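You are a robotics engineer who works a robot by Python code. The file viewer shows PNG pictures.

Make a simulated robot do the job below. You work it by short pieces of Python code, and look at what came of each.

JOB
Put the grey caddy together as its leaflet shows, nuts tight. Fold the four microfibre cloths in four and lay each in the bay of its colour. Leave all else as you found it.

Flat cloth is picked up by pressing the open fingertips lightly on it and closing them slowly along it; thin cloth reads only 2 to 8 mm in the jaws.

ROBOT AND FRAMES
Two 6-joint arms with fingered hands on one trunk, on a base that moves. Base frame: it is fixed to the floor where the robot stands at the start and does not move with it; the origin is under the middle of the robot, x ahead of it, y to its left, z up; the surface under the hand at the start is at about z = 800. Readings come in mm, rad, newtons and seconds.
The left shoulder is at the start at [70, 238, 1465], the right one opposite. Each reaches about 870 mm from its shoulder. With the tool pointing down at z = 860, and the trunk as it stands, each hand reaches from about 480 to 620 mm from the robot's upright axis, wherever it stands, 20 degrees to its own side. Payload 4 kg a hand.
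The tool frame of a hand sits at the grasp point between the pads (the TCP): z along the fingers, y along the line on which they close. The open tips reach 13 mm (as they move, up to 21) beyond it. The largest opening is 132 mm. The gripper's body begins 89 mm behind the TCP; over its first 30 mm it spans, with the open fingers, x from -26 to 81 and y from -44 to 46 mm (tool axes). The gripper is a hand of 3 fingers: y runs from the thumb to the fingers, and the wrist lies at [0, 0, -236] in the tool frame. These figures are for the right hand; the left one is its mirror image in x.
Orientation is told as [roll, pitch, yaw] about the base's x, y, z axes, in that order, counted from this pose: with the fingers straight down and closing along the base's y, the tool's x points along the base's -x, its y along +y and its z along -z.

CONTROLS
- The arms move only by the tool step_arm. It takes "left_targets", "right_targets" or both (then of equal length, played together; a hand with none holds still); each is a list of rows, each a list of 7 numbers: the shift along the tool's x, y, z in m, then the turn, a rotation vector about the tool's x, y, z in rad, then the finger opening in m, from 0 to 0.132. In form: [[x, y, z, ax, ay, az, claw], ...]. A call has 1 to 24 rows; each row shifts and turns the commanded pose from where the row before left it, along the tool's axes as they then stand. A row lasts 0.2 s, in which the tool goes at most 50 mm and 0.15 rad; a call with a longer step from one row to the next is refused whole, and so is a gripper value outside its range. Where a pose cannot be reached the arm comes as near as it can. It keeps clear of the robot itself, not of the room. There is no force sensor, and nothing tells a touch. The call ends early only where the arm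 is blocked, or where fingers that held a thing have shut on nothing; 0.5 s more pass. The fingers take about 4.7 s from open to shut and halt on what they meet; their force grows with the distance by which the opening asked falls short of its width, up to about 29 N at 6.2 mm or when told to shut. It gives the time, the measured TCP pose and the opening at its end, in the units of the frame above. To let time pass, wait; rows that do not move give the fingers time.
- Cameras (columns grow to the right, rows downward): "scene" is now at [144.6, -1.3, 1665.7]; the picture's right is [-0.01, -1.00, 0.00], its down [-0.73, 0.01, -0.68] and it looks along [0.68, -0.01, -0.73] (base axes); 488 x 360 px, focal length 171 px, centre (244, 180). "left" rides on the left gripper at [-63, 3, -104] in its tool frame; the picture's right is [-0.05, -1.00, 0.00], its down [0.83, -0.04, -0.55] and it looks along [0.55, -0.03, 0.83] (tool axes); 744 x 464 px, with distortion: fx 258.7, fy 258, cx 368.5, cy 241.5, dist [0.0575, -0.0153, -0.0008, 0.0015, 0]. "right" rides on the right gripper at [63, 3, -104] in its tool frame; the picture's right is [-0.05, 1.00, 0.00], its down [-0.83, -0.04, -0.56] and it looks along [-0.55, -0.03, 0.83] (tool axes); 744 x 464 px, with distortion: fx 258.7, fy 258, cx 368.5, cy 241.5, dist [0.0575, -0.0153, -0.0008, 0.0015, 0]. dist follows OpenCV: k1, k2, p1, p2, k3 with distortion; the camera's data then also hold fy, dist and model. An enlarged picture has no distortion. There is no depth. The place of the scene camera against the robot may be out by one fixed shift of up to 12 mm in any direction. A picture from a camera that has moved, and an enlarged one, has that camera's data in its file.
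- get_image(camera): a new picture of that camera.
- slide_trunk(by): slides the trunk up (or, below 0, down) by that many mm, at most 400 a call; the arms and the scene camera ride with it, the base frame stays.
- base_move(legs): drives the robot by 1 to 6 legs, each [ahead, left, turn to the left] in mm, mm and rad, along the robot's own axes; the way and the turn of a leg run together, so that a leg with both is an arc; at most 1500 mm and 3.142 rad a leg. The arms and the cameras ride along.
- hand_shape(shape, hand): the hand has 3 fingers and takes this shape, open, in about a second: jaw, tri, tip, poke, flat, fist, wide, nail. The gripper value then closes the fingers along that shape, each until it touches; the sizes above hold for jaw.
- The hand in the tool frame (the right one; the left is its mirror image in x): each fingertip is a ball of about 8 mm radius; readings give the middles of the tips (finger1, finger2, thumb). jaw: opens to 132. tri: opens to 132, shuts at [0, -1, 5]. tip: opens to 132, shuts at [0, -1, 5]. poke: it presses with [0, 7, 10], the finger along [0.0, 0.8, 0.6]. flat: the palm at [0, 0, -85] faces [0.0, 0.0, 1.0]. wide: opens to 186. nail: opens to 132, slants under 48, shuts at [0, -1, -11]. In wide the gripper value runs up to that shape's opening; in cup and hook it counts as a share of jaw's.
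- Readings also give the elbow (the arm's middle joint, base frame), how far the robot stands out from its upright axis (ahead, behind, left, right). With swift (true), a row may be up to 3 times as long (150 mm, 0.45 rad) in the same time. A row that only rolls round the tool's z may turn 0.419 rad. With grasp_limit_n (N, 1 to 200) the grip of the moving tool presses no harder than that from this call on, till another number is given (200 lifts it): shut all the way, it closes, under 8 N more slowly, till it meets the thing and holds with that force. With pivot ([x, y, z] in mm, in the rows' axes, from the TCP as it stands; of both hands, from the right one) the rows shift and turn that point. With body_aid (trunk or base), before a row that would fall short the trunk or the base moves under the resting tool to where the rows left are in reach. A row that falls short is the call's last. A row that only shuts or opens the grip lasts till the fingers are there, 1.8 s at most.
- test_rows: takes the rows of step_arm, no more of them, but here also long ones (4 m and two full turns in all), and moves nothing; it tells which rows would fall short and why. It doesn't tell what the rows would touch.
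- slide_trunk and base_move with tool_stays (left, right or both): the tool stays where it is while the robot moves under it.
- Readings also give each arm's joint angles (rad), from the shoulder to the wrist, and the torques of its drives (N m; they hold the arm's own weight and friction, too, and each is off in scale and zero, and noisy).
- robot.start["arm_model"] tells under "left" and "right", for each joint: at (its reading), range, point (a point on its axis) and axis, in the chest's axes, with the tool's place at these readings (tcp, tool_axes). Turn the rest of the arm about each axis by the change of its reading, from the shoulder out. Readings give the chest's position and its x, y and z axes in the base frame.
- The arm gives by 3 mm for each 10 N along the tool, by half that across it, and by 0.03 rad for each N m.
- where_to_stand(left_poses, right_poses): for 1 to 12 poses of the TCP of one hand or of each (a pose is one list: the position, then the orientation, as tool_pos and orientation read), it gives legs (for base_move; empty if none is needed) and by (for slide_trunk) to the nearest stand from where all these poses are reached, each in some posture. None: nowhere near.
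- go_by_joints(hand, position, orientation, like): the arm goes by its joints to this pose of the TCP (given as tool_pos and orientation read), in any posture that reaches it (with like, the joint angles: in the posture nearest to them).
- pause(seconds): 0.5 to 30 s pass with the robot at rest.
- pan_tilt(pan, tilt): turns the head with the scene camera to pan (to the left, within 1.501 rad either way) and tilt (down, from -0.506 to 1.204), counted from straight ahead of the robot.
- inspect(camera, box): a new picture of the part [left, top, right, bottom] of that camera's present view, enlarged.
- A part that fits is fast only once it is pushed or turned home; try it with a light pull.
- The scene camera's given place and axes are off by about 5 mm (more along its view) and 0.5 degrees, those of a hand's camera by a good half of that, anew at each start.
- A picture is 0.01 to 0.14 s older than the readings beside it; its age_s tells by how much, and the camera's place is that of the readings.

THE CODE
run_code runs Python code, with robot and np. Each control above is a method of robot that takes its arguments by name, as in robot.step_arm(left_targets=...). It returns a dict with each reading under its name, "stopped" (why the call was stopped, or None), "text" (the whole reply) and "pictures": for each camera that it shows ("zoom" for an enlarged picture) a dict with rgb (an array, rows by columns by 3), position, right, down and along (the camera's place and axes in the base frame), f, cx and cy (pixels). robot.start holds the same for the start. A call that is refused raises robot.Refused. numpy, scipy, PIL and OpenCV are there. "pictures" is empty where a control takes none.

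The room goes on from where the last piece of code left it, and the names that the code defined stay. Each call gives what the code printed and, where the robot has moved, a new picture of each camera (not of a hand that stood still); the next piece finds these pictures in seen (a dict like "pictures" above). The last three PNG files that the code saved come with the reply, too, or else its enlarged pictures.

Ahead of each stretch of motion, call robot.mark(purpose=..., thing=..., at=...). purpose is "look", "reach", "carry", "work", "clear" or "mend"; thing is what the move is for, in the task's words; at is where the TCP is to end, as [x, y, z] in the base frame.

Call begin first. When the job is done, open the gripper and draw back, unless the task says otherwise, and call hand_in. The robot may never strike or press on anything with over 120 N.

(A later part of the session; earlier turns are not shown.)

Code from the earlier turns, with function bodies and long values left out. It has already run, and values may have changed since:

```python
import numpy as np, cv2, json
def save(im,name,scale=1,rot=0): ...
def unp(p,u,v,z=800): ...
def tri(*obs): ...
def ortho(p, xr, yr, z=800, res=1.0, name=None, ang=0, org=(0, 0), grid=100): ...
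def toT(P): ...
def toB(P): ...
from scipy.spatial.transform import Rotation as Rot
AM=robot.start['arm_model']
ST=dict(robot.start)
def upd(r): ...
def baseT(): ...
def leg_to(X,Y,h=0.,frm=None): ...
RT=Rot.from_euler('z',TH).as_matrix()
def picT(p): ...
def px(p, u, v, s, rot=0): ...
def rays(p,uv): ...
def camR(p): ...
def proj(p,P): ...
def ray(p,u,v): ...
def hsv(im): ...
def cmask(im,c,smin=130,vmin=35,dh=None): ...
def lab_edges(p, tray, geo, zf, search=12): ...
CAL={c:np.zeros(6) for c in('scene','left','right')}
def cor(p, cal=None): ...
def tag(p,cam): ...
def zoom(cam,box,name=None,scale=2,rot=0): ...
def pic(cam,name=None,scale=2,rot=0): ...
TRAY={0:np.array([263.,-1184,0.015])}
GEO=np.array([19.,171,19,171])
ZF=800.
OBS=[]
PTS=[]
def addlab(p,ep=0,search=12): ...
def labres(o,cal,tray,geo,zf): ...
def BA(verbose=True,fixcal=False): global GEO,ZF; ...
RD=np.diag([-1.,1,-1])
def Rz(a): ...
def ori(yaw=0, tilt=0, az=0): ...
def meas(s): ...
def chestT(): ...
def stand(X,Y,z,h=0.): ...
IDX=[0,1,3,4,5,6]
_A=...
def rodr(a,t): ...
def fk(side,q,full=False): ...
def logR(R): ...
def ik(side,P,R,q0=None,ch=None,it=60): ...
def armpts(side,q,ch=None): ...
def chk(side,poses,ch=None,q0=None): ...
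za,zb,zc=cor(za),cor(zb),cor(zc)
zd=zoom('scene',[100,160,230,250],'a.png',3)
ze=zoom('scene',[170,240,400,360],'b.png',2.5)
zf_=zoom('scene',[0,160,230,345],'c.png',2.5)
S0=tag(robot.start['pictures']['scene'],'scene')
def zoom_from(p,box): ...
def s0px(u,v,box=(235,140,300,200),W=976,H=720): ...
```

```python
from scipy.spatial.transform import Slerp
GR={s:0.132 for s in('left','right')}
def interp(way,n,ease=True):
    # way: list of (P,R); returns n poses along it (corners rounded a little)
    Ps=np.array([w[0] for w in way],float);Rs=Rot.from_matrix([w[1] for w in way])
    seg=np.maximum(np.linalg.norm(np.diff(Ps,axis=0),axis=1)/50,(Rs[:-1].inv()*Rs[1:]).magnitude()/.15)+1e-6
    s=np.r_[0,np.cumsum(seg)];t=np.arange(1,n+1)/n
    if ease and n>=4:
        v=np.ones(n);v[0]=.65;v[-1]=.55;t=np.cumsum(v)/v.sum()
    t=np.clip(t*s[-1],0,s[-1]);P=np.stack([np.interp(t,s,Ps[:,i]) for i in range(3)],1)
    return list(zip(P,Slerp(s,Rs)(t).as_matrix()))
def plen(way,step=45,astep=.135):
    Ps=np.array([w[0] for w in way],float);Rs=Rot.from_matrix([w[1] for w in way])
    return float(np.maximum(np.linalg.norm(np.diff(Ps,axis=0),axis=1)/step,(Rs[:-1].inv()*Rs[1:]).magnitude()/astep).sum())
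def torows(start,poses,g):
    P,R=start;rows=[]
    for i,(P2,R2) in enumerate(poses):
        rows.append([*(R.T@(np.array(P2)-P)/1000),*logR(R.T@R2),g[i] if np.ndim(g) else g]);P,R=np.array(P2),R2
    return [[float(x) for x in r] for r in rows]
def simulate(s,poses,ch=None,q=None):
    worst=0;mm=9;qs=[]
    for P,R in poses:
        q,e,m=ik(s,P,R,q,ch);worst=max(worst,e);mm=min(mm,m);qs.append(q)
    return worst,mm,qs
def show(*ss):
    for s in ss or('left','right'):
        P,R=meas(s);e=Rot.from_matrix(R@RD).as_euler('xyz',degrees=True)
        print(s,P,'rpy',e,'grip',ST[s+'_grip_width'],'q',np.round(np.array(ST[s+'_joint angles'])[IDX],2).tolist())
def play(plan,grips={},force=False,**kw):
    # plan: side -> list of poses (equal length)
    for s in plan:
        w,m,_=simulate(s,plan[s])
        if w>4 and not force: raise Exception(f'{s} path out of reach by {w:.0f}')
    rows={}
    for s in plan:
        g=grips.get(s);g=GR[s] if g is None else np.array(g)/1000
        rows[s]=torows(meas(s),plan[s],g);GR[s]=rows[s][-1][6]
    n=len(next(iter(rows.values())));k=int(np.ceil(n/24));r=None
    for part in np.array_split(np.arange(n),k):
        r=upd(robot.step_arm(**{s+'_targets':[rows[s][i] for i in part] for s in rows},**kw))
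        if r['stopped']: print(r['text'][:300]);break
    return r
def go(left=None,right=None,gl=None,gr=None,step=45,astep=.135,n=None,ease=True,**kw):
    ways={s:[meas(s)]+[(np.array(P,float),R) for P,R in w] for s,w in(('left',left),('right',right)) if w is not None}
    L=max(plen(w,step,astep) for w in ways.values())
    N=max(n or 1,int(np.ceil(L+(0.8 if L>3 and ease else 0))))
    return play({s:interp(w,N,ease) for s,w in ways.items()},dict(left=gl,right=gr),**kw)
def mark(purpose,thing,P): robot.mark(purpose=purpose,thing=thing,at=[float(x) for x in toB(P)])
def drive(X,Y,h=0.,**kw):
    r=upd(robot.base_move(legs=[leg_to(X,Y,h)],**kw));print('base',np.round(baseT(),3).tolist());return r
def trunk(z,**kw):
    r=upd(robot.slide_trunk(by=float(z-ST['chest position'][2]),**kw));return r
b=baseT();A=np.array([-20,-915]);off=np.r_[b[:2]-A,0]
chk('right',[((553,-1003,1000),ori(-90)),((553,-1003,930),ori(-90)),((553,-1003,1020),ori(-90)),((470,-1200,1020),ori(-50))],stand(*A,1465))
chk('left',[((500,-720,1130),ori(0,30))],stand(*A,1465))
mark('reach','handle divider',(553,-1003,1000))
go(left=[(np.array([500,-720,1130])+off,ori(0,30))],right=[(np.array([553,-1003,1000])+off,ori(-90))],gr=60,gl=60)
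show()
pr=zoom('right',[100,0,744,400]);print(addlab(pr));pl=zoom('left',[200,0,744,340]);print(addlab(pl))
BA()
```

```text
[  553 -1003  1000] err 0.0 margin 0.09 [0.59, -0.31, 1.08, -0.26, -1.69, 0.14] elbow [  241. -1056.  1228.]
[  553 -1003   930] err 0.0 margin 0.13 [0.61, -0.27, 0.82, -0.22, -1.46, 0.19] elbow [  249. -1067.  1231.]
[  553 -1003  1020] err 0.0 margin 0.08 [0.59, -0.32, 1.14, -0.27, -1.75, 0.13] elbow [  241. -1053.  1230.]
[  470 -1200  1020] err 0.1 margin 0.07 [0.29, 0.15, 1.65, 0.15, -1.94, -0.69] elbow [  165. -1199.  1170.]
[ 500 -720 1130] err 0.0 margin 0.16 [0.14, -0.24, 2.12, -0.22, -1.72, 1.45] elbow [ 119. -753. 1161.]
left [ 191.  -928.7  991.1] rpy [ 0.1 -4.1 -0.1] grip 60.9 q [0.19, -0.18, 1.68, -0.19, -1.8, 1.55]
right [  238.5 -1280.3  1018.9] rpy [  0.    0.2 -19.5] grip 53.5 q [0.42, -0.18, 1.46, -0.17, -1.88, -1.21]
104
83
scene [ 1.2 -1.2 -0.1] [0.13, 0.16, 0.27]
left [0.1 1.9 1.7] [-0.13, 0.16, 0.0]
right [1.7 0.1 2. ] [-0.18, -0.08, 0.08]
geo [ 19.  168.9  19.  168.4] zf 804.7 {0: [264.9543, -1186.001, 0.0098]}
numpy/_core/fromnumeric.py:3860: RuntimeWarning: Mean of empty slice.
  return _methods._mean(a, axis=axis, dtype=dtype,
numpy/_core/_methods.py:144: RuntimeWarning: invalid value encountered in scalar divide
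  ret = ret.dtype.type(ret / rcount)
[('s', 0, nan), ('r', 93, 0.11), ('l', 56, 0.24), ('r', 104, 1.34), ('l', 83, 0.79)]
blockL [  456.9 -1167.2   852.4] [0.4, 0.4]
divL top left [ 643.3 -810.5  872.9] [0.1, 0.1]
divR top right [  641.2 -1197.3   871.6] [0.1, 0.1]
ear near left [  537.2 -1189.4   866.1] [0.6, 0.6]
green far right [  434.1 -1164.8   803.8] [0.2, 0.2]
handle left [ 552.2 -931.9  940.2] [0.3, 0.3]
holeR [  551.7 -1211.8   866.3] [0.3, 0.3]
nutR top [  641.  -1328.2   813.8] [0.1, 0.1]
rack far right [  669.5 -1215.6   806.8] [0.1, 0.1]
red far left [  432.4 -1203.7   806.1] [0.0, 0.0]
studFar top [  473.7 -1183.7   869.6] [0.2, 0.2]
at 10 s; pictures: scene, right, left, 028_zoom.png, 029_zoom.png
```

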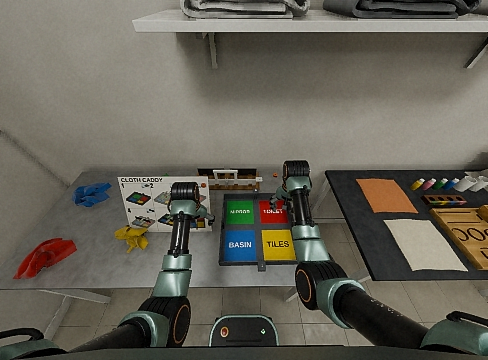

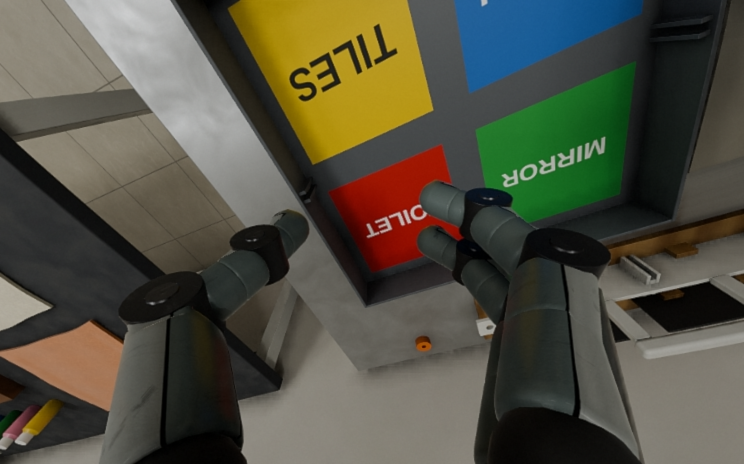

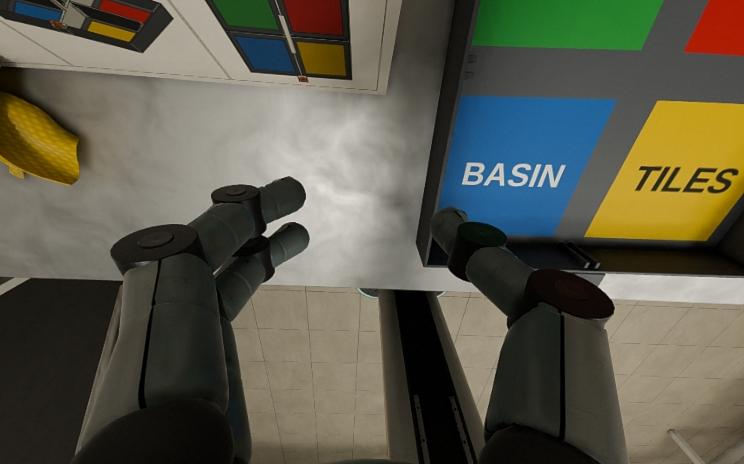

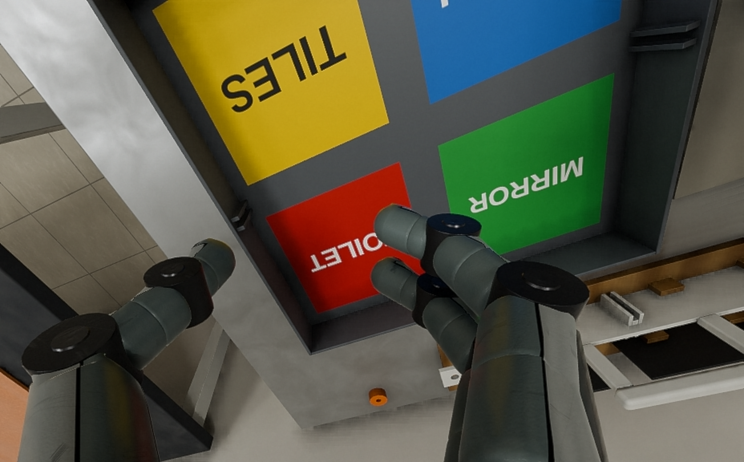

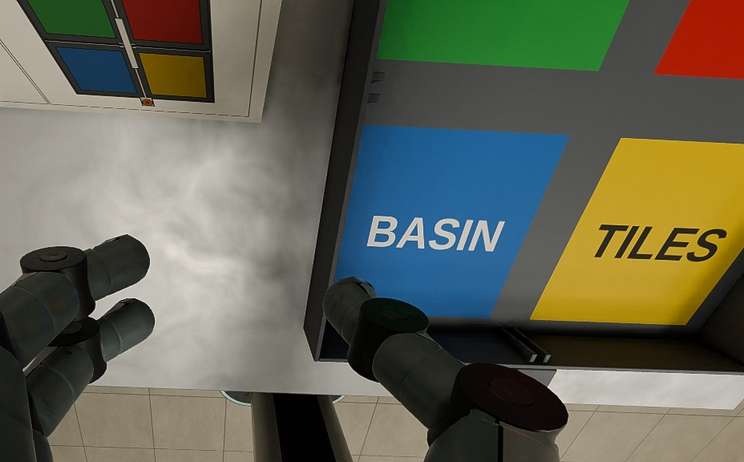

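```python
print(ST['text'])
b=baseT()
w=[meas('left'),(np.array([500,-720,1130])+off,ori(0,30))]
rows=torows(meas('left'),interp(w,6),.06)
r=robot.test_rows(left_targets=rows);print(r['text'])
w=[meas('right'),(np.array([553,-1003,1000])+off,ori(-90))]
rows=torows(meas('right'),interp(w,10),.06)
r=robot.test_rows(right_targets=rows);print(r['text']);print(r.keys())
```

```text
t: 9.8
left_tool_pos: [804.5, -427.4, 991.1]
left_orientation: [0.002, -0.071, 0.543]
left_grip_width: 60.9
left_shape: jaw
left_fingertips: [[-12.6, 37.1, 5.3], [12.0, 36.9, 5.1], [0.6, -41.3, 3.8]]
left_joint angles: [0.194, -0.183, 0.0, 1.684, -0.187, -1.803, 1.55]
left_joint torques: [9.06, -1.72, -0.03, 4.86, -0.03, -0.09, -0.03]
left_elbow: [523.0, -599.0, 1162.0]
left hand out of reach, approached as far as the arm can: row 3 (row 3: the arm would meet the robot's body; short by 14.0 mm and 0.035 rad)
right_tool_pos: [1027.2, -703.6, 1018.9]
right_orientation: [0.0, 0.003, 0.204]
right_grip_width: 53.5
right_shape: jaw
right_fingertips: [[11.6, 32.8, 4.9], [-11.9, 32.7, 4.5], [0.1, -36.8, 3.8]]
right_joint angles: [0.421, -0.175, 0.0, 1.457, -0.166, -1.88, -1.211]
right_joint torques: [10.44, -2.3, -0.22, 5.63, 0.02, 0.01, -0.01]
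right_elbow: [766.0, -874.0, 1189.0]
left joints allow a turn about the tool's z of: [4.538, -1.396]
right joints allow a turn about the tool's z of: [4.189, -1.745]
trunk travel left (down, up): [-911.0, 29.0]
robot x, y, heading: [481.8, -836.0, 0.54]
stands out: [580.0, 260.0, 300.0, 300.0]
chest position: [481.5, -833.1, 1464.8]
chest axes: [[0.8565, 0.5161, -0.0025], [-0.5161, 0.8566, 0.0], [0.0021, 0.0013, 1.0]]
head pan, tilt: [0.0, 0.848]
left hand would fall short: row 1, 2, 3, 4, 5, 6 (row 1: the arm would meet the robot's body; short by 10.0 mm and 0.035 rad; no clear posture reaches the last pose from here; it does with the base -100.0 mm ahead and 0.0 to the left; it does with the tool turned by [-0.192, -0.122, -0.122] rad about the base axes; with body_aid the robot looks for a place from which the rows are in reach)
left fingertips at the last pose, as now bent (base frame): [[818.0, -362.0, 1132.0], [800.0, -373.0, 1120.0], [847.0, -431.0, 1127.0]]
right hand would fall short: row 3, 4, 5, 6, 7, 8, 9, 10 (row 3: the arm would meet the robot's body; short by 7.0 mm and 0.105 rad; no clear posture reaches the last pose from here; it does with the base 0.0 mm ahead and 100.0 to the left; it does with the tool turned by [0.227, 0.14, 0.0] rad about the base axes; with body_aid the robot looks for a place from which the rows are in reach)
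right fingertips at the last pose, as now bent (base frame): [[1042.0, -585.0, 994.0], [1055.0, -606.0, 995.0], [986.0, -633.0, 995.0]]
dict_keys(['stopped', 'text', 'right hand would fall short', 'right fingertips at the last pose, as now bent (base frame)', 'pictures'])
at 10 s; pictures: scene
```

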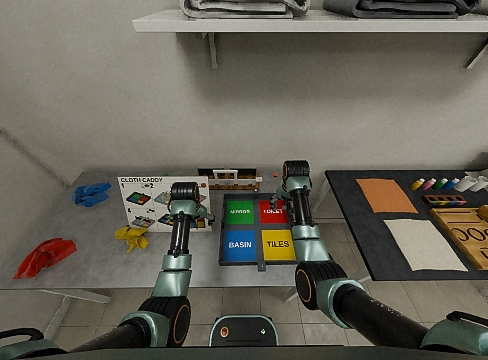

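```python
def short(r): return [k for k in r if 'short' in k or 'out of reach' in k]
def test(s,poses,ch=None,g=None):
    if ch is not None:
        c,Rc=chestT();Rc=Rz(baseT()[2]);c=np.r_[baseT()[:2],c[2]];M=Rc@ch[1].T
        poses=[(c+M@(np.array(P,float)-ch[0]),M@R) for P,R in poses]
    r=robot.test_rows(**{s+'_targets':torows(meas(s),poses,GR[s] if g is None else g)})
    k=short(r);return r[k[0]] if k else None
def qpose(s,q):
    c,Rc=chestT();p,R=fk(s,q);return c+Rc@p,Rc@R
import time
t0=time.time()
for q1 in(-0.6,-0.3,0,0.3,0.5,0.7,0.9,1.1,1.3):
    q4=np.clip(1.8-q1*1.1,.3,2.3)
    qs=[np.array([q1,q2,0,q4,0,-1.6,-1.2]) for q2 in np.r_[0.1,np.arange(0,-.41,-.02)]]
    t=test('right',[qpose('right',q) for q in qs])
    if t is None: print(q1,'all');continue
    k=int(t.split('row ')[1].split(',')[0].split(' ')[0]);print(q1,round(qs[k-1][1],2),t[t.index('('):][:70])
print(time.time()-t0)
```

```text
-0.6 0.1 (row 1: the arm would meet the robot's body; short by 278.0 mm and 0.1
-0.3 -0.18 (row 11: the arm would meet the robot's body; short by 5.0 mm and 0.01
0 -0.18 (row 11: the arm would meet the robot's body; short by 5.0 mm and 0.01
0.3 -0.18 (row 11: the arm would meet the robot's body; short by 11.0 mm and 0.0
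0.5 -0.24 (row 14: the arm would meet the robot's body; short by 13.0 mm and 0.0
0.7 -0.3 (row 17: the arm would meet the robot's body; short by 16.0 mm and 0.0
0.9 -0.34 (row 19: the arm would meet the robot's body; short by 11.0 mm and 0.0
1.1 -0.38 (row 21: the arm would meet the robot's body; short by 12.0 mm and 0.0
1.3 all
2.1174933910369873
at 10 s; pictures: scene
```

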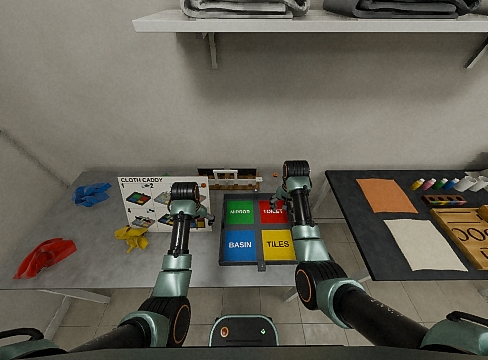

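```python
def q2min(q1): return np.interp(q1,[.3,.5,.7,.9,1.1,1.3],[-.165,-.215,-.27,-.315,-.355,-.4])
def ik(side,P,R,q0=None,ch=None,it=60):
    c,Rc=ch or chestT();Pc=Rc.T@(np.array(P,float)-c);Rt=Rc.T@R
    q=np.array(ST[side+'_joint angles'] if q0 is None else q0,float);rg=_A[side][5].copy();rg[0]=[-.9,2.2];rg[3,0]=.08
    for k in range(it):
        p,r,pts,ax=fk(side,q,True);e=np.r_[(Pc-p)/300,logR(Rt@r.T)]
        if np.linalg.norm(e)<3e-4: break
        J=np.vstack([np.cross(ax[IDX],p-pts[IDX]).T/300,ax[IDX].T])
        dq=J.T@np.linalg.solve(J@J.T+(1e-3+.05*e@e)*np.eye(6),e);dq*=min(1,.3/np.abs(dq).max())
        q[IDX]+=dq;rg[1,0]=q2min(q[0])-.02;q=np.clip(q,rg[:,0],rg[:,1])
    rg[1,0]=q2min(q[0])
    mg=np.minimum(q-rg[:,0],rg[:,1]-q)[IDX].min()
    return q,float(np.linalg.norm(e)*300),float(mg)
def play(plan,grips={},force=False,**kw):
    rows={}
    for s in plan:
        g=grips.get(s);g=GR[s] if g is None else np.array(g)/1000
        rows[s]=torows(meas(s),plan[s],g)
    n=len(next(iter(rows.values())));k=int(np.ceil(n/24));r=None
    if not force:
        for s in plan:
            w,m,_=simulate(s,plan[s])
            if w>4 or m<.03:
                ps=plan[s] if n<=24 else [plan[s][i] for i in np.linspace(0,n-1,24).round().astype(int)]
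                t=test(s,ps,g=rows[s][-1][6])
                if t: raise Exception(f'{s} path out of reach ({w:.0f}): {t}')
    for s in plan: GR[s]=rows[s][-1][6]
    for part in np.array_split(np.arange(n),k):
        r=upd(robot.step_arm(**{s+'_targets':[rows[s][i] for i in part] for s in rows},**kw))
        if r['stopped'] or short(r):
            raise Exception('cut short: '+str(r['stopped'])+str([(k,r[k]) for k in short(r)]))
    return r
OBS[:]=[o for o in OBS if len(o['e'])];addlab(zb);addlab(ze)
def prune(th=1.2):
    for o in OBS:
        k=np.abs(labres(o,CAL,TRAY[o['ep']],GEO,ZF))<th
        if k.mean()>.6: o['e']=o['e'][k];o['r']=o['r'][k]
BA(False);prune(1.5)
b=baseT();A=np.array([-20,-865]);off=np.r_[b[:2]-A,0]
chk('right',[((552,-1003,1000),ori(-90)),((552,-1003,930),ori(-90)),((552,-1003,1020),ori(-90)),((470,-1200,1020),ori(-50))],stand(*A,1465))
chk('left',[((510,-640,1130),ori(0,30))],stand(*A,1465))
mark('reach','handle divider',(552,-1003,1000))
go(left=[(np.array([510,-640,1130])+off,ori(0,30))],right=[(np.array([552,-1003,1000])+off,ori(-90))],gr=60,gl=60)
show()
pr=zoom('right',[0,0,744,464]);print(addlab(pr));pl=zoom('left',[372,0,744,464]);print(addlab(pl))
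BA()
```

```text
[  552 -1003  1000] err 0.0 margin 0.02 [0.56, -0.21, 1.16, -0.18, -1.73, 0.08] elbow [  237. -1035.  1216.]
[  552 -1003   930] err 0.0 margin 0.05 [0.57, -0.19, 0.92, -0.16, -1.5, 0.11] elbow [  242. -1043.  1217.]
[  552 -1003  1020] err 0.0 margin 0.01 [0.56, -0.22, 1.22, -0.19, -1.79, 0.08] elbow [  239. -1033.  1217.]
[  470 -1200  1020] err 0.0 margin 0.10 [0.29, 0.29, 1.62, 0.3, -1.9, -0.68] elbow [  162. -1196.  1180.]
[ 510 -640 1130] err 0.0 margin 0.10 [0.17, -0.07, 2.09, -0.06, -1.74, 1.54] elbow [ 131. -649. 1156.]
left [ 233.1 -885.1 1129.6] rpy [ -0.1 -30.   -0.2] grip 59.2 q [0.16, -0.07, 2.12, -0.07, -1.75, 1.53]
right [  274.9 -1248.8   999.4] rpy [  0.   -0.2 -90.1] grip 59.8 q [0.54, -0.22, 1.2, -0.19, -1.74, 0.08]
90
125
scene [-0.2  2.8  8.4] [0.3, 0.24, 0.18]
left [-0.1  2.2  2.9] [-0.09, 0.33, -0.06]
right [2.4 0.1 2.1] [-0.18, -0.08, -0.02]
geo [ 19.  168.5  19.  168. ] zf 805.1 {0: [264.817, -1185.6879, 0.0115]}
[('r', 93, 0.11), ('l', 56, 0.23), ('r', 101, 0.19), ('l', 82, 0.2), ('s', 153, 0.24), ('s', 146, 0.37), ('r', 90, 0.57), ('l', 125, 0.28)]
blockL [  455.6 -1166.9   853.3] [0.4, 0.4]
divL top left [ 638.2 -814.3  874.9] [0.3, 0.3]
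divR top right [  638.2 -1196.7   872.8] [0.1, 0.1]
ear near left [  535.3 -1188.9   867.1] [0.6, 0.6]
green far right [  433.1 -1164.6   805. ] [0.1, 0.1]
handle left [ 548.3 -934.1  941.4] [0.3, 0.3]
holeR [  549.8 -1211.1   867.3] [0.2, 0.2]
nutR top [  639.4 -1326.9   814.7] [0.3, 0.3]
rack far right [  666.9 -1214.9   808.2] [0.0, 0.0]
red far left [  431.8 -1203.2   806.8] [0.2, 0.2]
studFar top [  472.3 -1183.3   870.4] [0.2, 0.2]
at 12 s; pictures: scene, right, left, 047_zoom.png, 048_zoom.png
```

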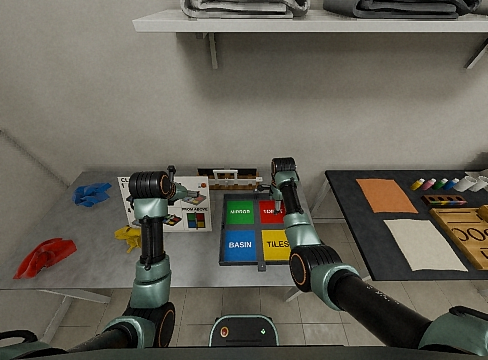

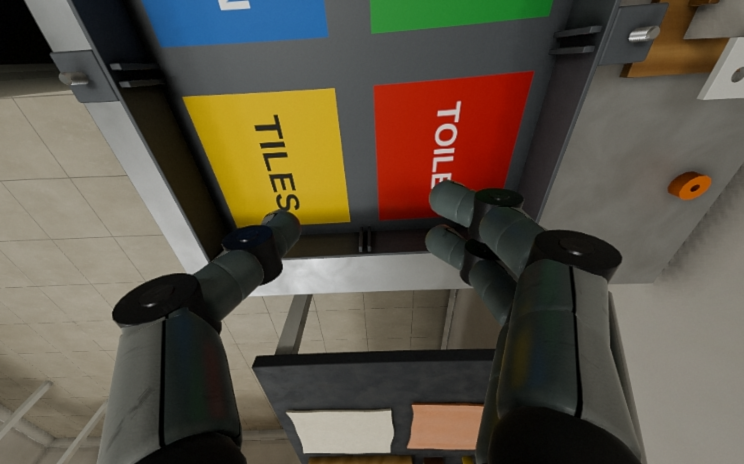

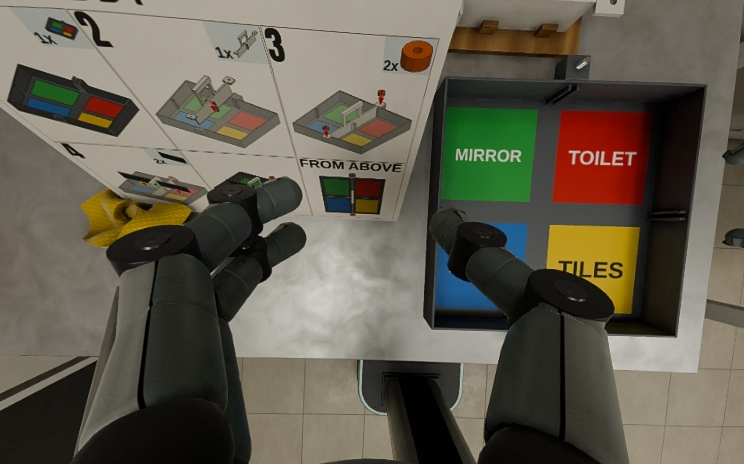

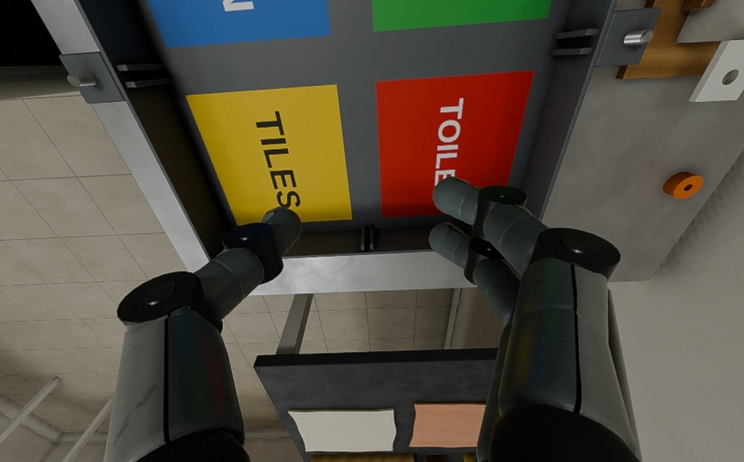

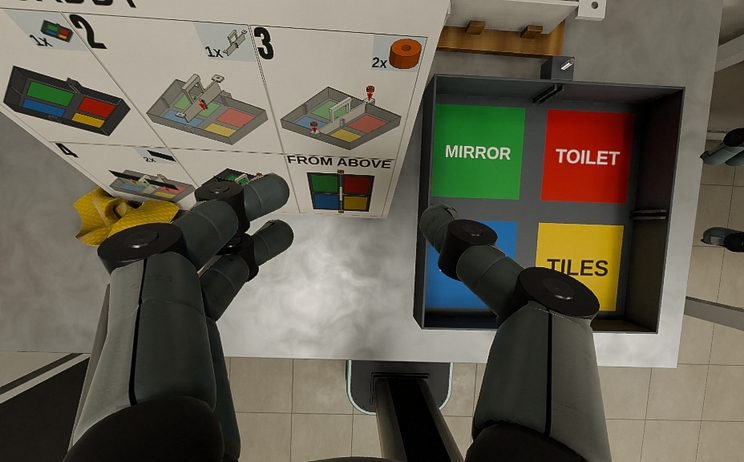

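```python
r1=zoom('right',[40,35,180,125],'a.png',1.5);r2=zoom('right',[545,0,744,125],'b.png',1.5);l3=zoom('left',[140,20,440,207],'c.png',2)
```

```text
at 12 s; pictures: a.png, b.png, c.png
```

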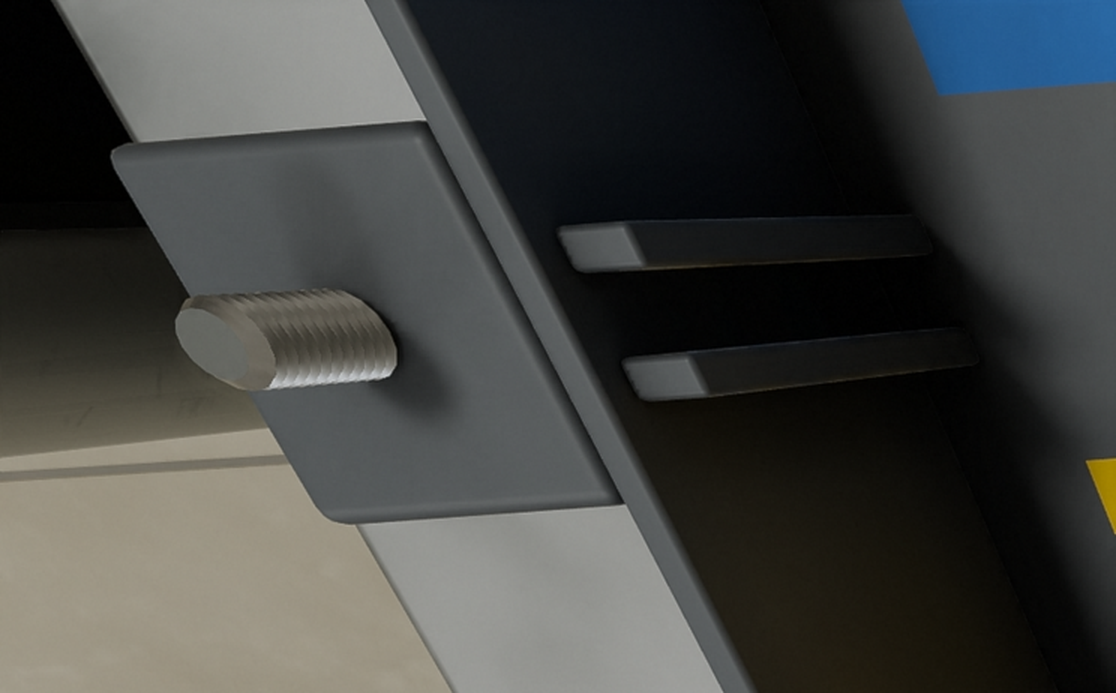

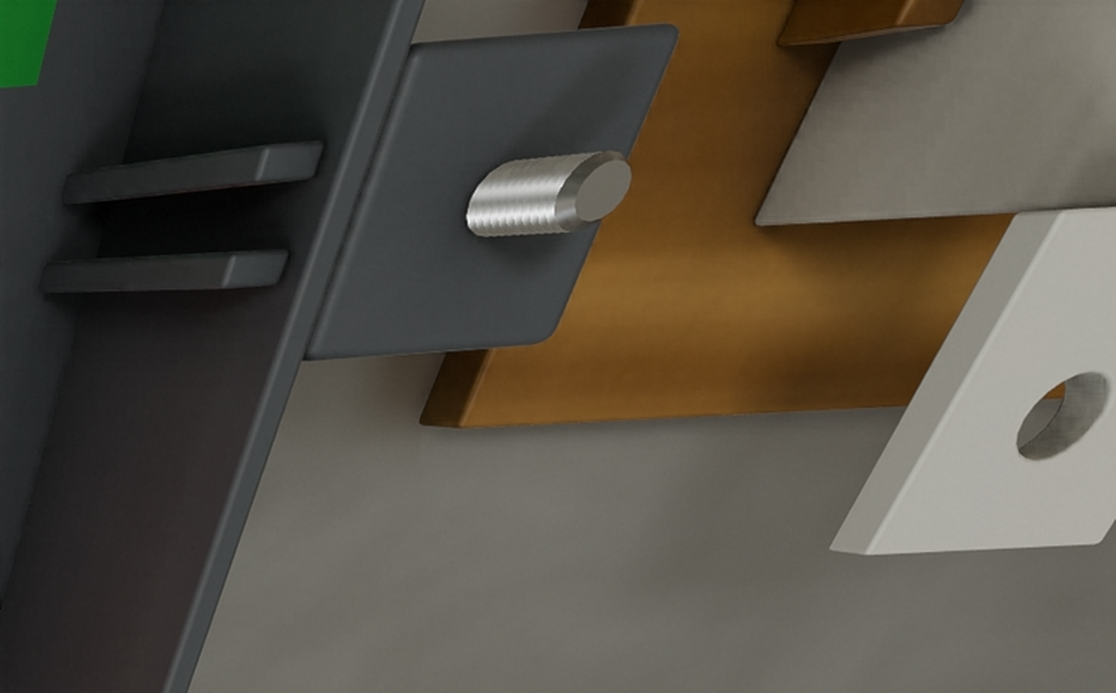

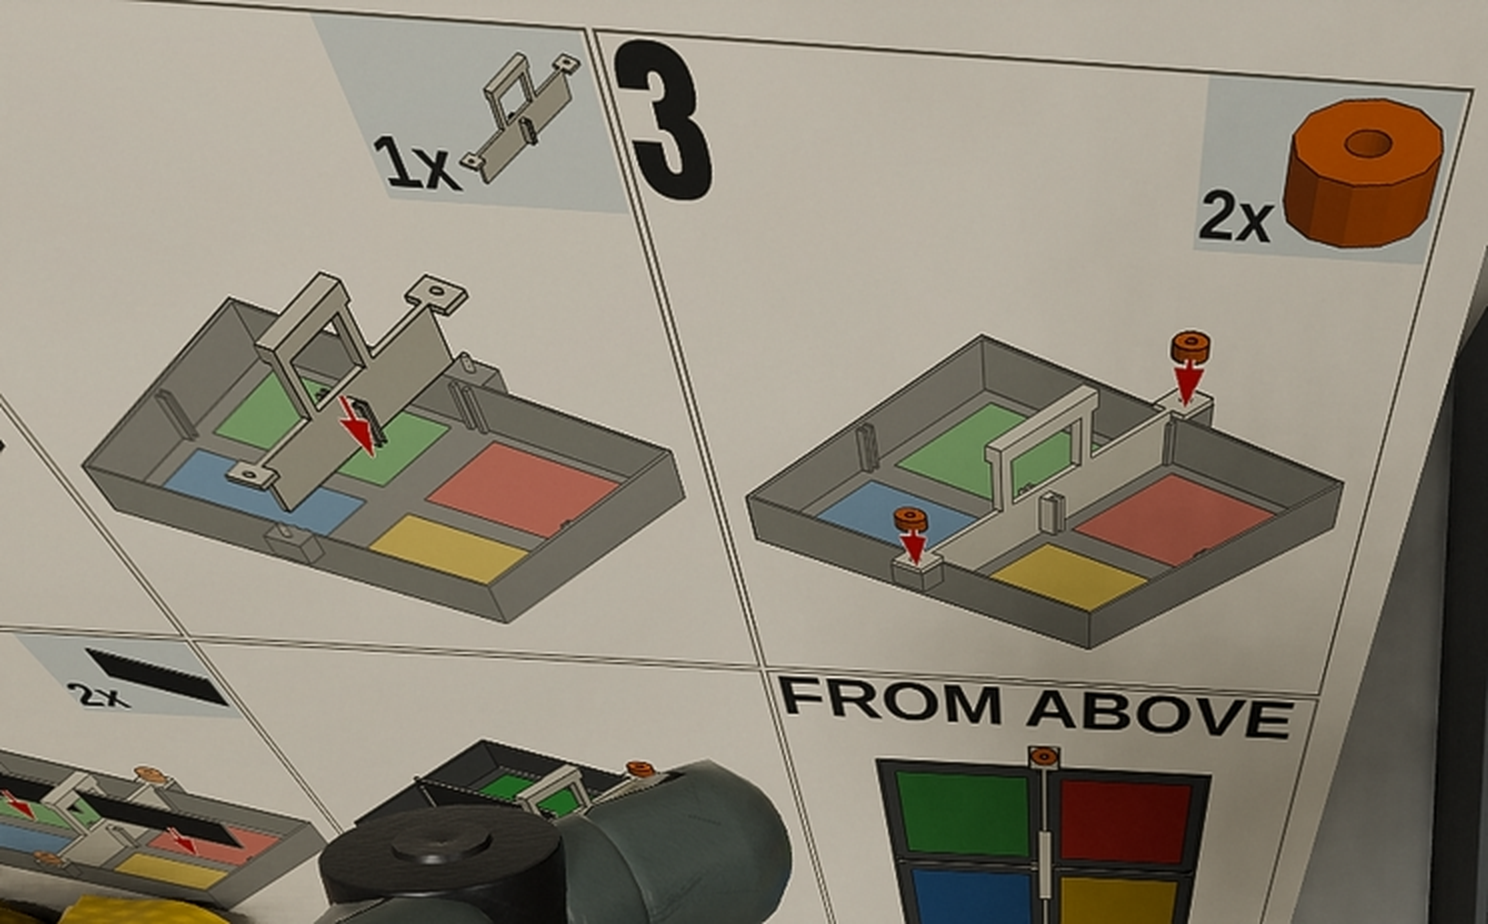

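```python
def addpt(n,p,u,v,s,rot=0,sig=.7): 
    q,u,v=px(p,u,v,s,rot);PTS.append((n,q['raw'],u,v,sig))
addpt('studFar top',r2,602,190,1.5);addpt('holeR',r2,1063,416,1.5);addpt('studNear top',r1,211,342,1.5);addpt('studNear top',zb,756,911,3,sig=1)
addpt('nutR top',pr,689,187,1,sig=.5);addpt('studFar top',pl,571,62,1,sig=.5);addpt('holeR',pl,594,4,1)
BA()
r1,r2=cor(r1),cor(r2)
print('near block',[unp(*px(r1,*uv,1.5),z=854).round(1) for uv in[(110,148),(425,121),(622,503),(335,523)]])
print('near ribs',[unp(*px(r1,*uv,1.5),z=846).round(1) for uv in[(558,229),(573,270),(641,266),(622,360),(690,351),(637,399)]])
print('far ribs',[unp(*px(r2,*uv,1.5),z=846).round(1) for uv in[(322,143),(312,178),(261,181),(287,250),(232,252)]])
print('hole',[unp(*px(r2,*uv,1.5),z=867).round(1) for uv in[(1030,460),(1096,372),(1030,410),(1096,425)]],'stud',[unp(*px(r2,*uv,1.5),z=869).round(1) for uv in[(570,231),(610,151)]])
mark('reach','handle divider',(550,-1003,1000))
drive(-22,-865);show()
```

```text
scene [-0.   2.8  8.9] [0.29, 0.24, 0.18]
left [0.1 2.1 3. ] [-0.09, 0.32, -0.05]
right [2.3 0.1 2.3] [-0.18, -0.06, -0.01]
geo [ 19.  168.4  19.  167.9] zf 805.1 {0: [264.8303, -1185.7492, 0.0114]}
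[('r', 93, 0.12), ('l', 56, 0.23), ('r', 101, 0.19), ('l', 82, 0.21), ('s', 153, 0.23), ('s', 146, 0.38), ('r', 90, 0.57), ('l', 125, 0.28)]
blockL [  455.4 -1167.    853.4] [0.4, 0.4]
divL top left [ 637.9 -814.6  875. ] [0.4, 0.4]
divR top right [  638.  -1196.8   872.8] [0.1, 0.1]
ear near left [  535.1 -1189.    867.1] [0.6, 0.6]
green far right [  432.9 -1164.6   805. ] [0.1, 0.1]
handle left [ 548.2 -934.4  941.4] [0.3, 0.3]
holeR [  550.  -1211.3   866.8] [0.2, 0.4, 0.4, 0.6]
nutR top [  639.4 -1326.9   814.5] [0.2, 0.3, 0.1]
rack far right [  666.6 -1215.    808.3] [0.0, 0.0]
red far left [  431.7 -1203.2   806.8] [0.2, 0.2]
studFar top [  471.2 -1183.5   871.2] [0.9, 0.3, 0.5, 1.5]
studNear top [   57.8 -1188.1   871.1] [0.0, 0.0]
near block [array([   42.4, -1171.8,   854. ]), array([   74.9, -1171.2,   854. ]), array([   75.2, -1204.8,   854. ]), array([   43.1, -1205.2,   854. ])]
near ribs [array([   76.4, -1180.3,   846. ]), array([   75.8, -1183.9,   846. ]), array([   83.2, -1183.9,   846. ]), array([   76.3, -1192.1,   846. ]), array([   84.1, -1191.7,   846. ]), array([   75.9, -1195.7,   846. ])]
far ribs [array([  452.2, -1176. ,   846. ]), array([  452.4, -1179.8,   846. ]), array([  445.6, -1179.8,   846. ]), array([  452.3, -1187.7,   846. ]), array([  444.8, -1187.6,   846. ])]
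hole [array([  548.6, -1216.4,   867. ]), array([  550.4, -1206.4,   867. ]), array([  544.6, -1210.4,   867. ]), array([  554.7, -1212.7,   867. ])] stud [array([  471.4, -1187.4,   869. ]), array([  472.2, -1179.6,   869. ])]
base [-19.62, -865.171, 0.002]
left [ 510.8 -634.5 1129.4] rpy [ -0.1 -29.9   0.2] grip 59.2 q [0.16, -0.08, 2.12, -0.07, -1.75, 1.53]
right [ 554.6 -997.6  999.3] rpy [  0.   -0.2 -89.6] grip 59.8 q [0.54, -0.22, 1.2, -0.19, -1.74, 0.08]
at 15 s; pictures: scene, right, left
```

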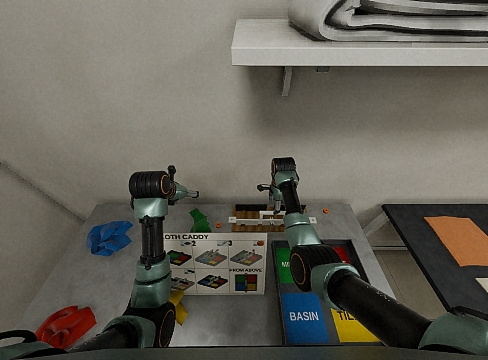

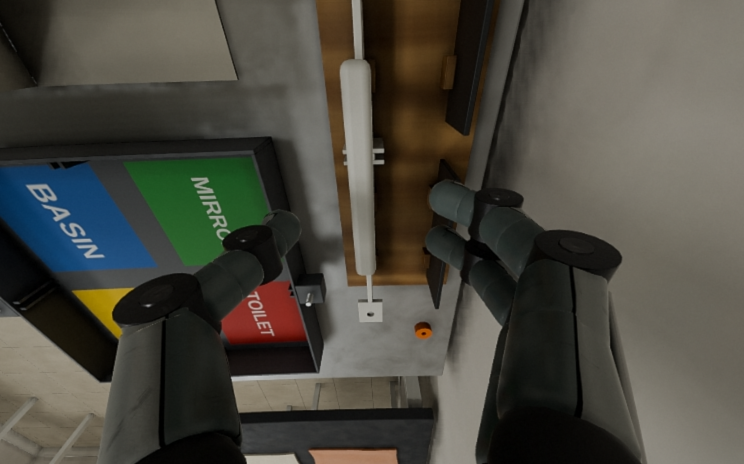

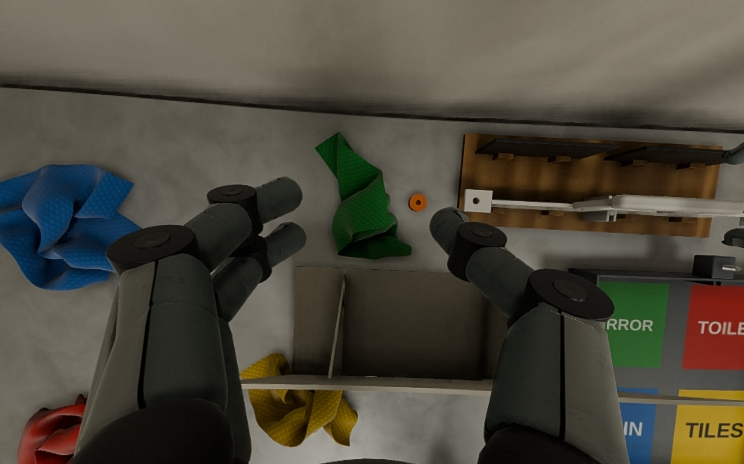

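```python
ra=zoom('right',[250,40,500,345],'a.png',2);la=zoom('left',[380,120,744,300],'b.png',2);sa=zoom('scene',[205,190,335,240],'c.png',3)
pr=zoom('right',[0,100,400,400]);print(addlab(pr));pl=zoom('left',[500,250,744,464]);print(addlab(pl));ps=zoom('scene',[260,230,390,345]);print(addlab(ps))
```

```text
106
81
61
at 15 s; pictures: a.png, b.png, c.png
```

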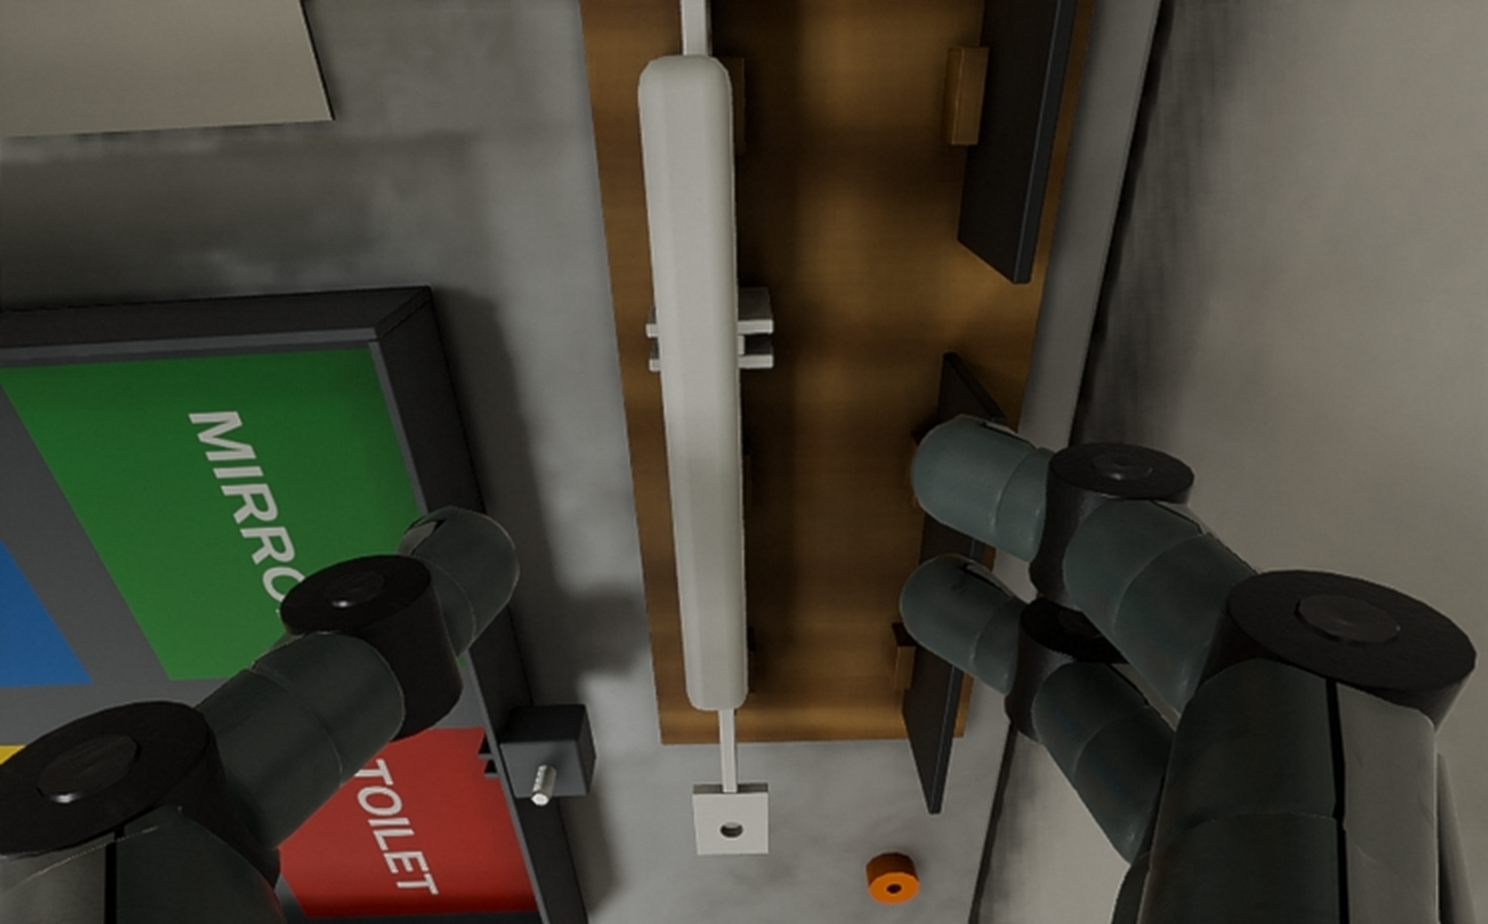

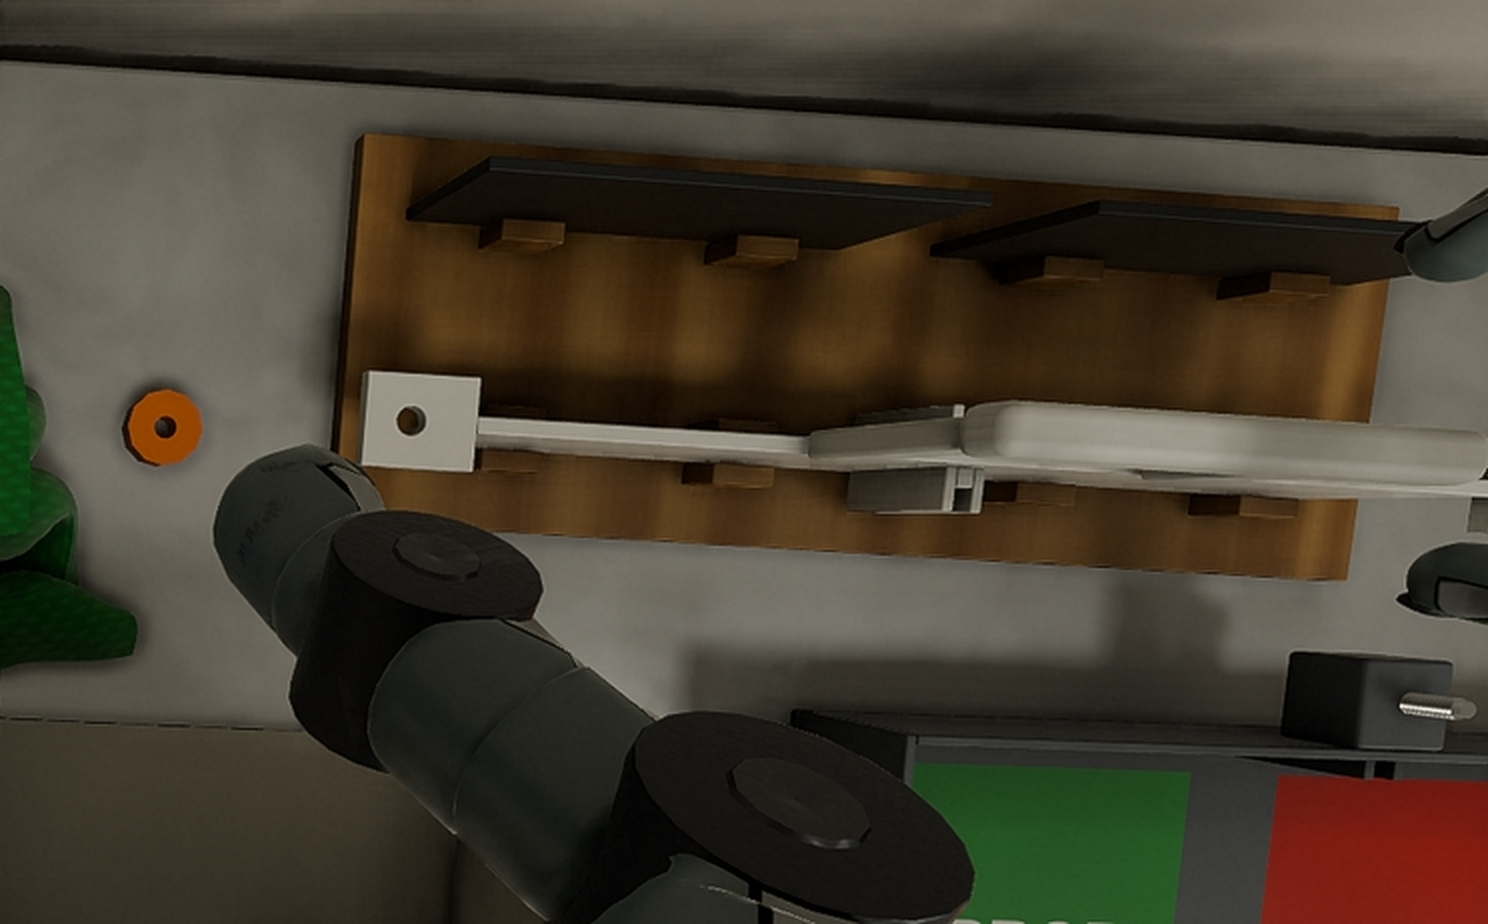

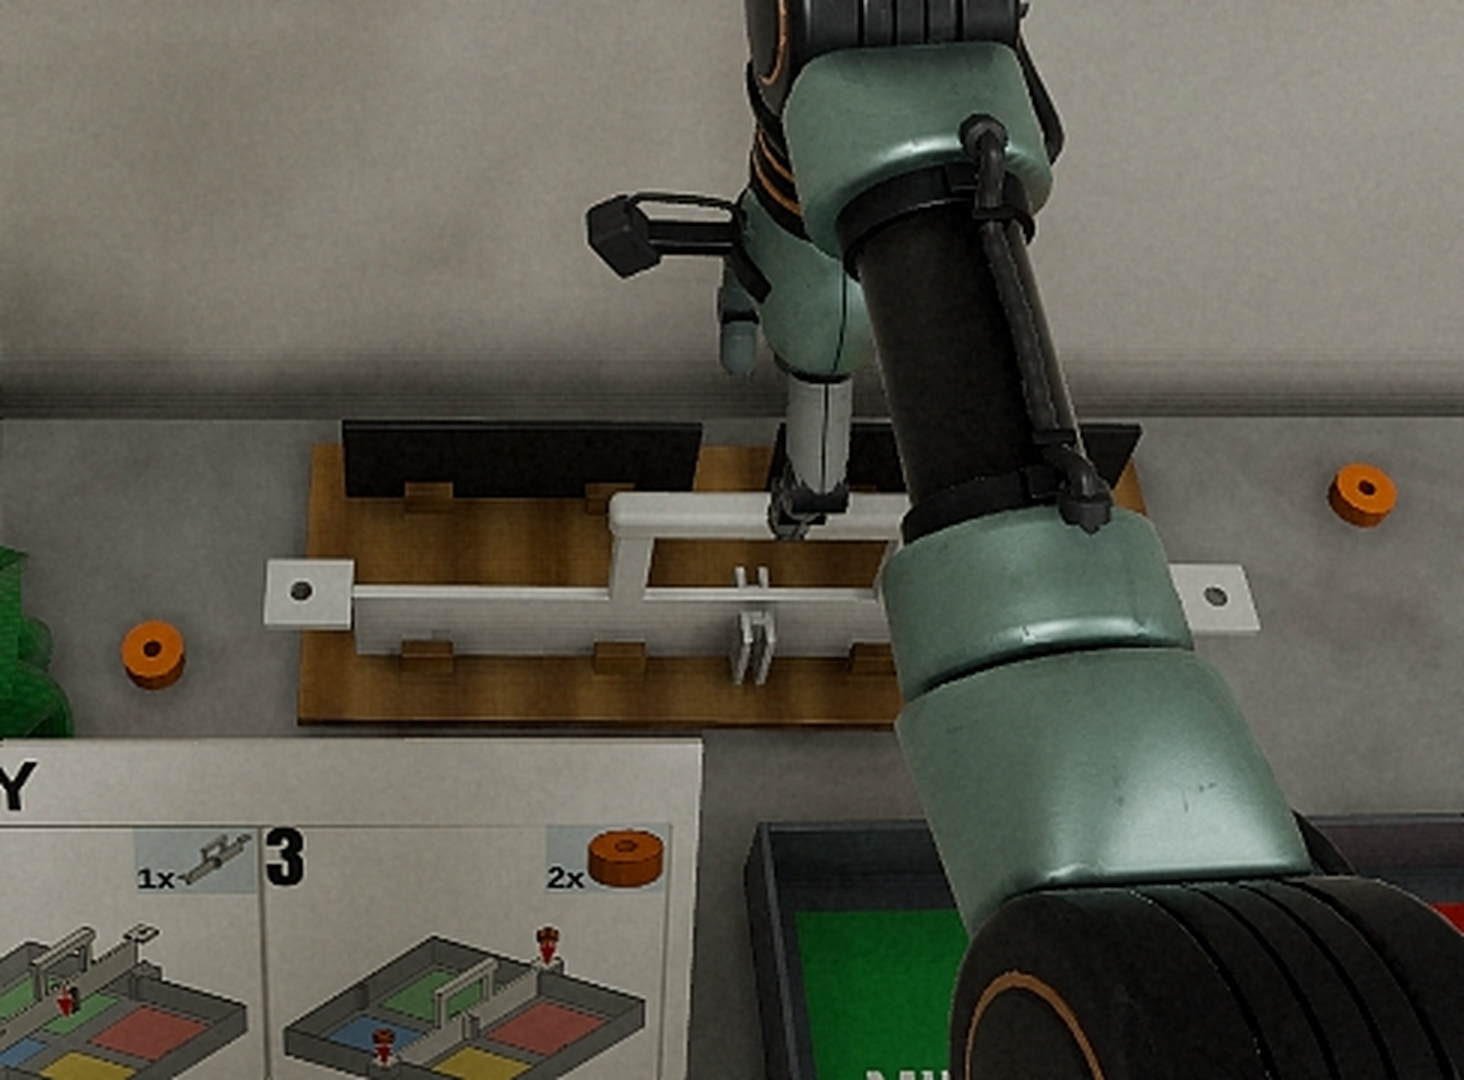

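```python
addpt('holeR',ra,731,829,2);addpt('holeR',sa,1215,596,3);addpt('holeL',sa,301,591,3);addpt('holeL',la,411,420,2);addpt('holeL',zc,120,460,2,2)
addpt('nutL top',la,165,427,2);addpt('nutL top',sa,152,649,3);addpt('nutL top',zc,72,568,2,2);addpt('nutR top',ra,893,888,2);addpt('nutR top',sa,1367,488,3)
addpt('studFar top',ra,540,799,2);addpt('studFar top',la,1468,709,2)
addpt('divL top left',la,491,161,2);addpt('divL top left',sa,342,422,3);addpt('divR top right',ra,934,812,2);addpt('divR top right',sa,1140,426,3)
addpt('divL top right',la,992,198,2);addpt('divL top right',sa,703,424,3);addpt('divL top right',ra,1021,282,2);addpt('divL top right',za,525,324,3)
addpt('divR top left',la,1099,205,2);addpt('divR top left',za,613,324,3)
BA();prune()
ra,la,sa,za=map(cor,(ra,la,sa,za))
def onX(p,u,v,X,ax=0):
    o,d=ray(p,u,v);return o+d*(X-o[ax])/d[ax]
print('handle top/bottom in za',onX(*px(za,545,346,3),557),onX(*px(za,545,395,3),543),onX(*px(za,354,368,3),550),onX(*px(za,731,368,3),550))
print('sa',onX(*px(sa,700,493,3),556),onX(*px(sa,700,538,3),544))
print('width',unp(*px(ra,646,200,2),z=942),unp(*px(ra,735,200,2),z=942),unp(*px(ra,679,600,2),z=942),unp(*px(ra,745,600,2),z=942))
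print('plate',unp(*px(la,600,421,2),z=862),unp(*px(la,600,437,2),z=862),'nut',unp(*px(la,128,427,2),z=815),unp(*px(la,203,427,2),z=815))
print('plate bottom',onX(*px(za,800,584,3),548))
```

```text
scene [-0.7  2.2  9.8] [0.24, 0.3, 0.27]
left [-0.3  0.7  3.2] [-0.21, 0.35, 0.07]
right [ 3.1 -0.2  2.5] [-0.18, -0.19, 0.03]
geo [ 19.  168.1  19.  167.9] zf 804.9 {0: [264.8454, -1185.6159, 0.0097]}
[('r', 93, 0.12), ('l', 56, 0.26), ('r', 101, 0.18), ('l', 82, 0.33), ('s', 153, 0.24), ('s', 146, 0.4), ('r', 90, 0.6), ('l', 125, 0.32), ('r', 106, 2.97), ('l', 81, 0.29), ('s', 61, 1.4)]
blockL [  455.2 -1167.2   853.2] [0.4, 0.4]
divL top left [ 638.9 -815.3  874.4] [0.2, 0.7, 0.3, 0.4]
divL top right [ 637.2 -987.5  874.3] [0.4, 0.5, 0.3, 0.2]
divR top left [  636.9 -1024.4   874.5] [0.1, 0.1]
divR top right [  635.9 -1197.3   873.5] [0.4, 0.3, 0.7, 0.4]
ear near left [  534.7 -1189.4   867. ] [0.6, 0.6]
green far right [  432.8 -1164.9   804.8] [0.0, 0.0]
handle left [ 548.5 -934.9  940.9] [0.2, 0.2]
holeL [ 553.8 -798.8  866.5] [0.2, 0.2, 0.4]
holeR [  550.  -1211.7   866.5] [0.3, 0.4, 0.3, 0.5, 0.2, 0.2]
nutL top [ 552. -726.  814.] [0.1, 0.2, 0.2]
nutR top [  637.9 -1327.2   814.9] [0.3, 0.4, 0.4, 0.2, 0.5]
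rack far right [  665.8 -1215.6   808.3] [0.1, 0.1]
red far left [  431.5 -1203.4   806.6] [0.1, 0.1]
studFar top [  471.5 -1183.8   871. ] [0.5, 0.2, 0.5, 2.1, 0.9, 0.7]
studNear top [   57.9 -1187.6   870.9] [0.1, 0.1]
handle top/bottom in za [  557.  -1006.5   942.2] [  543.  -1006.4   929.9] [ 550.  -934.3  938. ] [  550.  -1077.1   936.8]
sa [ 556.  -971.4  946.5] [ 544. -972.  930.]
width [ 545.  -954.8  942. ] [ 560.9 -955.5  942. ] [  544.3 -1040.7   942. ] [  560.  -1041.4   942. ]
plate [ 557.5 -867.4  862. ] [ 552.  -867.9  862. ] nut [ 551.2 -711.6  815. ] [ 552.7 -740.6  815. ]
plate bottom [  548.  -1102.2   810.5]
at 15 s; pictures: none, as the robot has not moved
```

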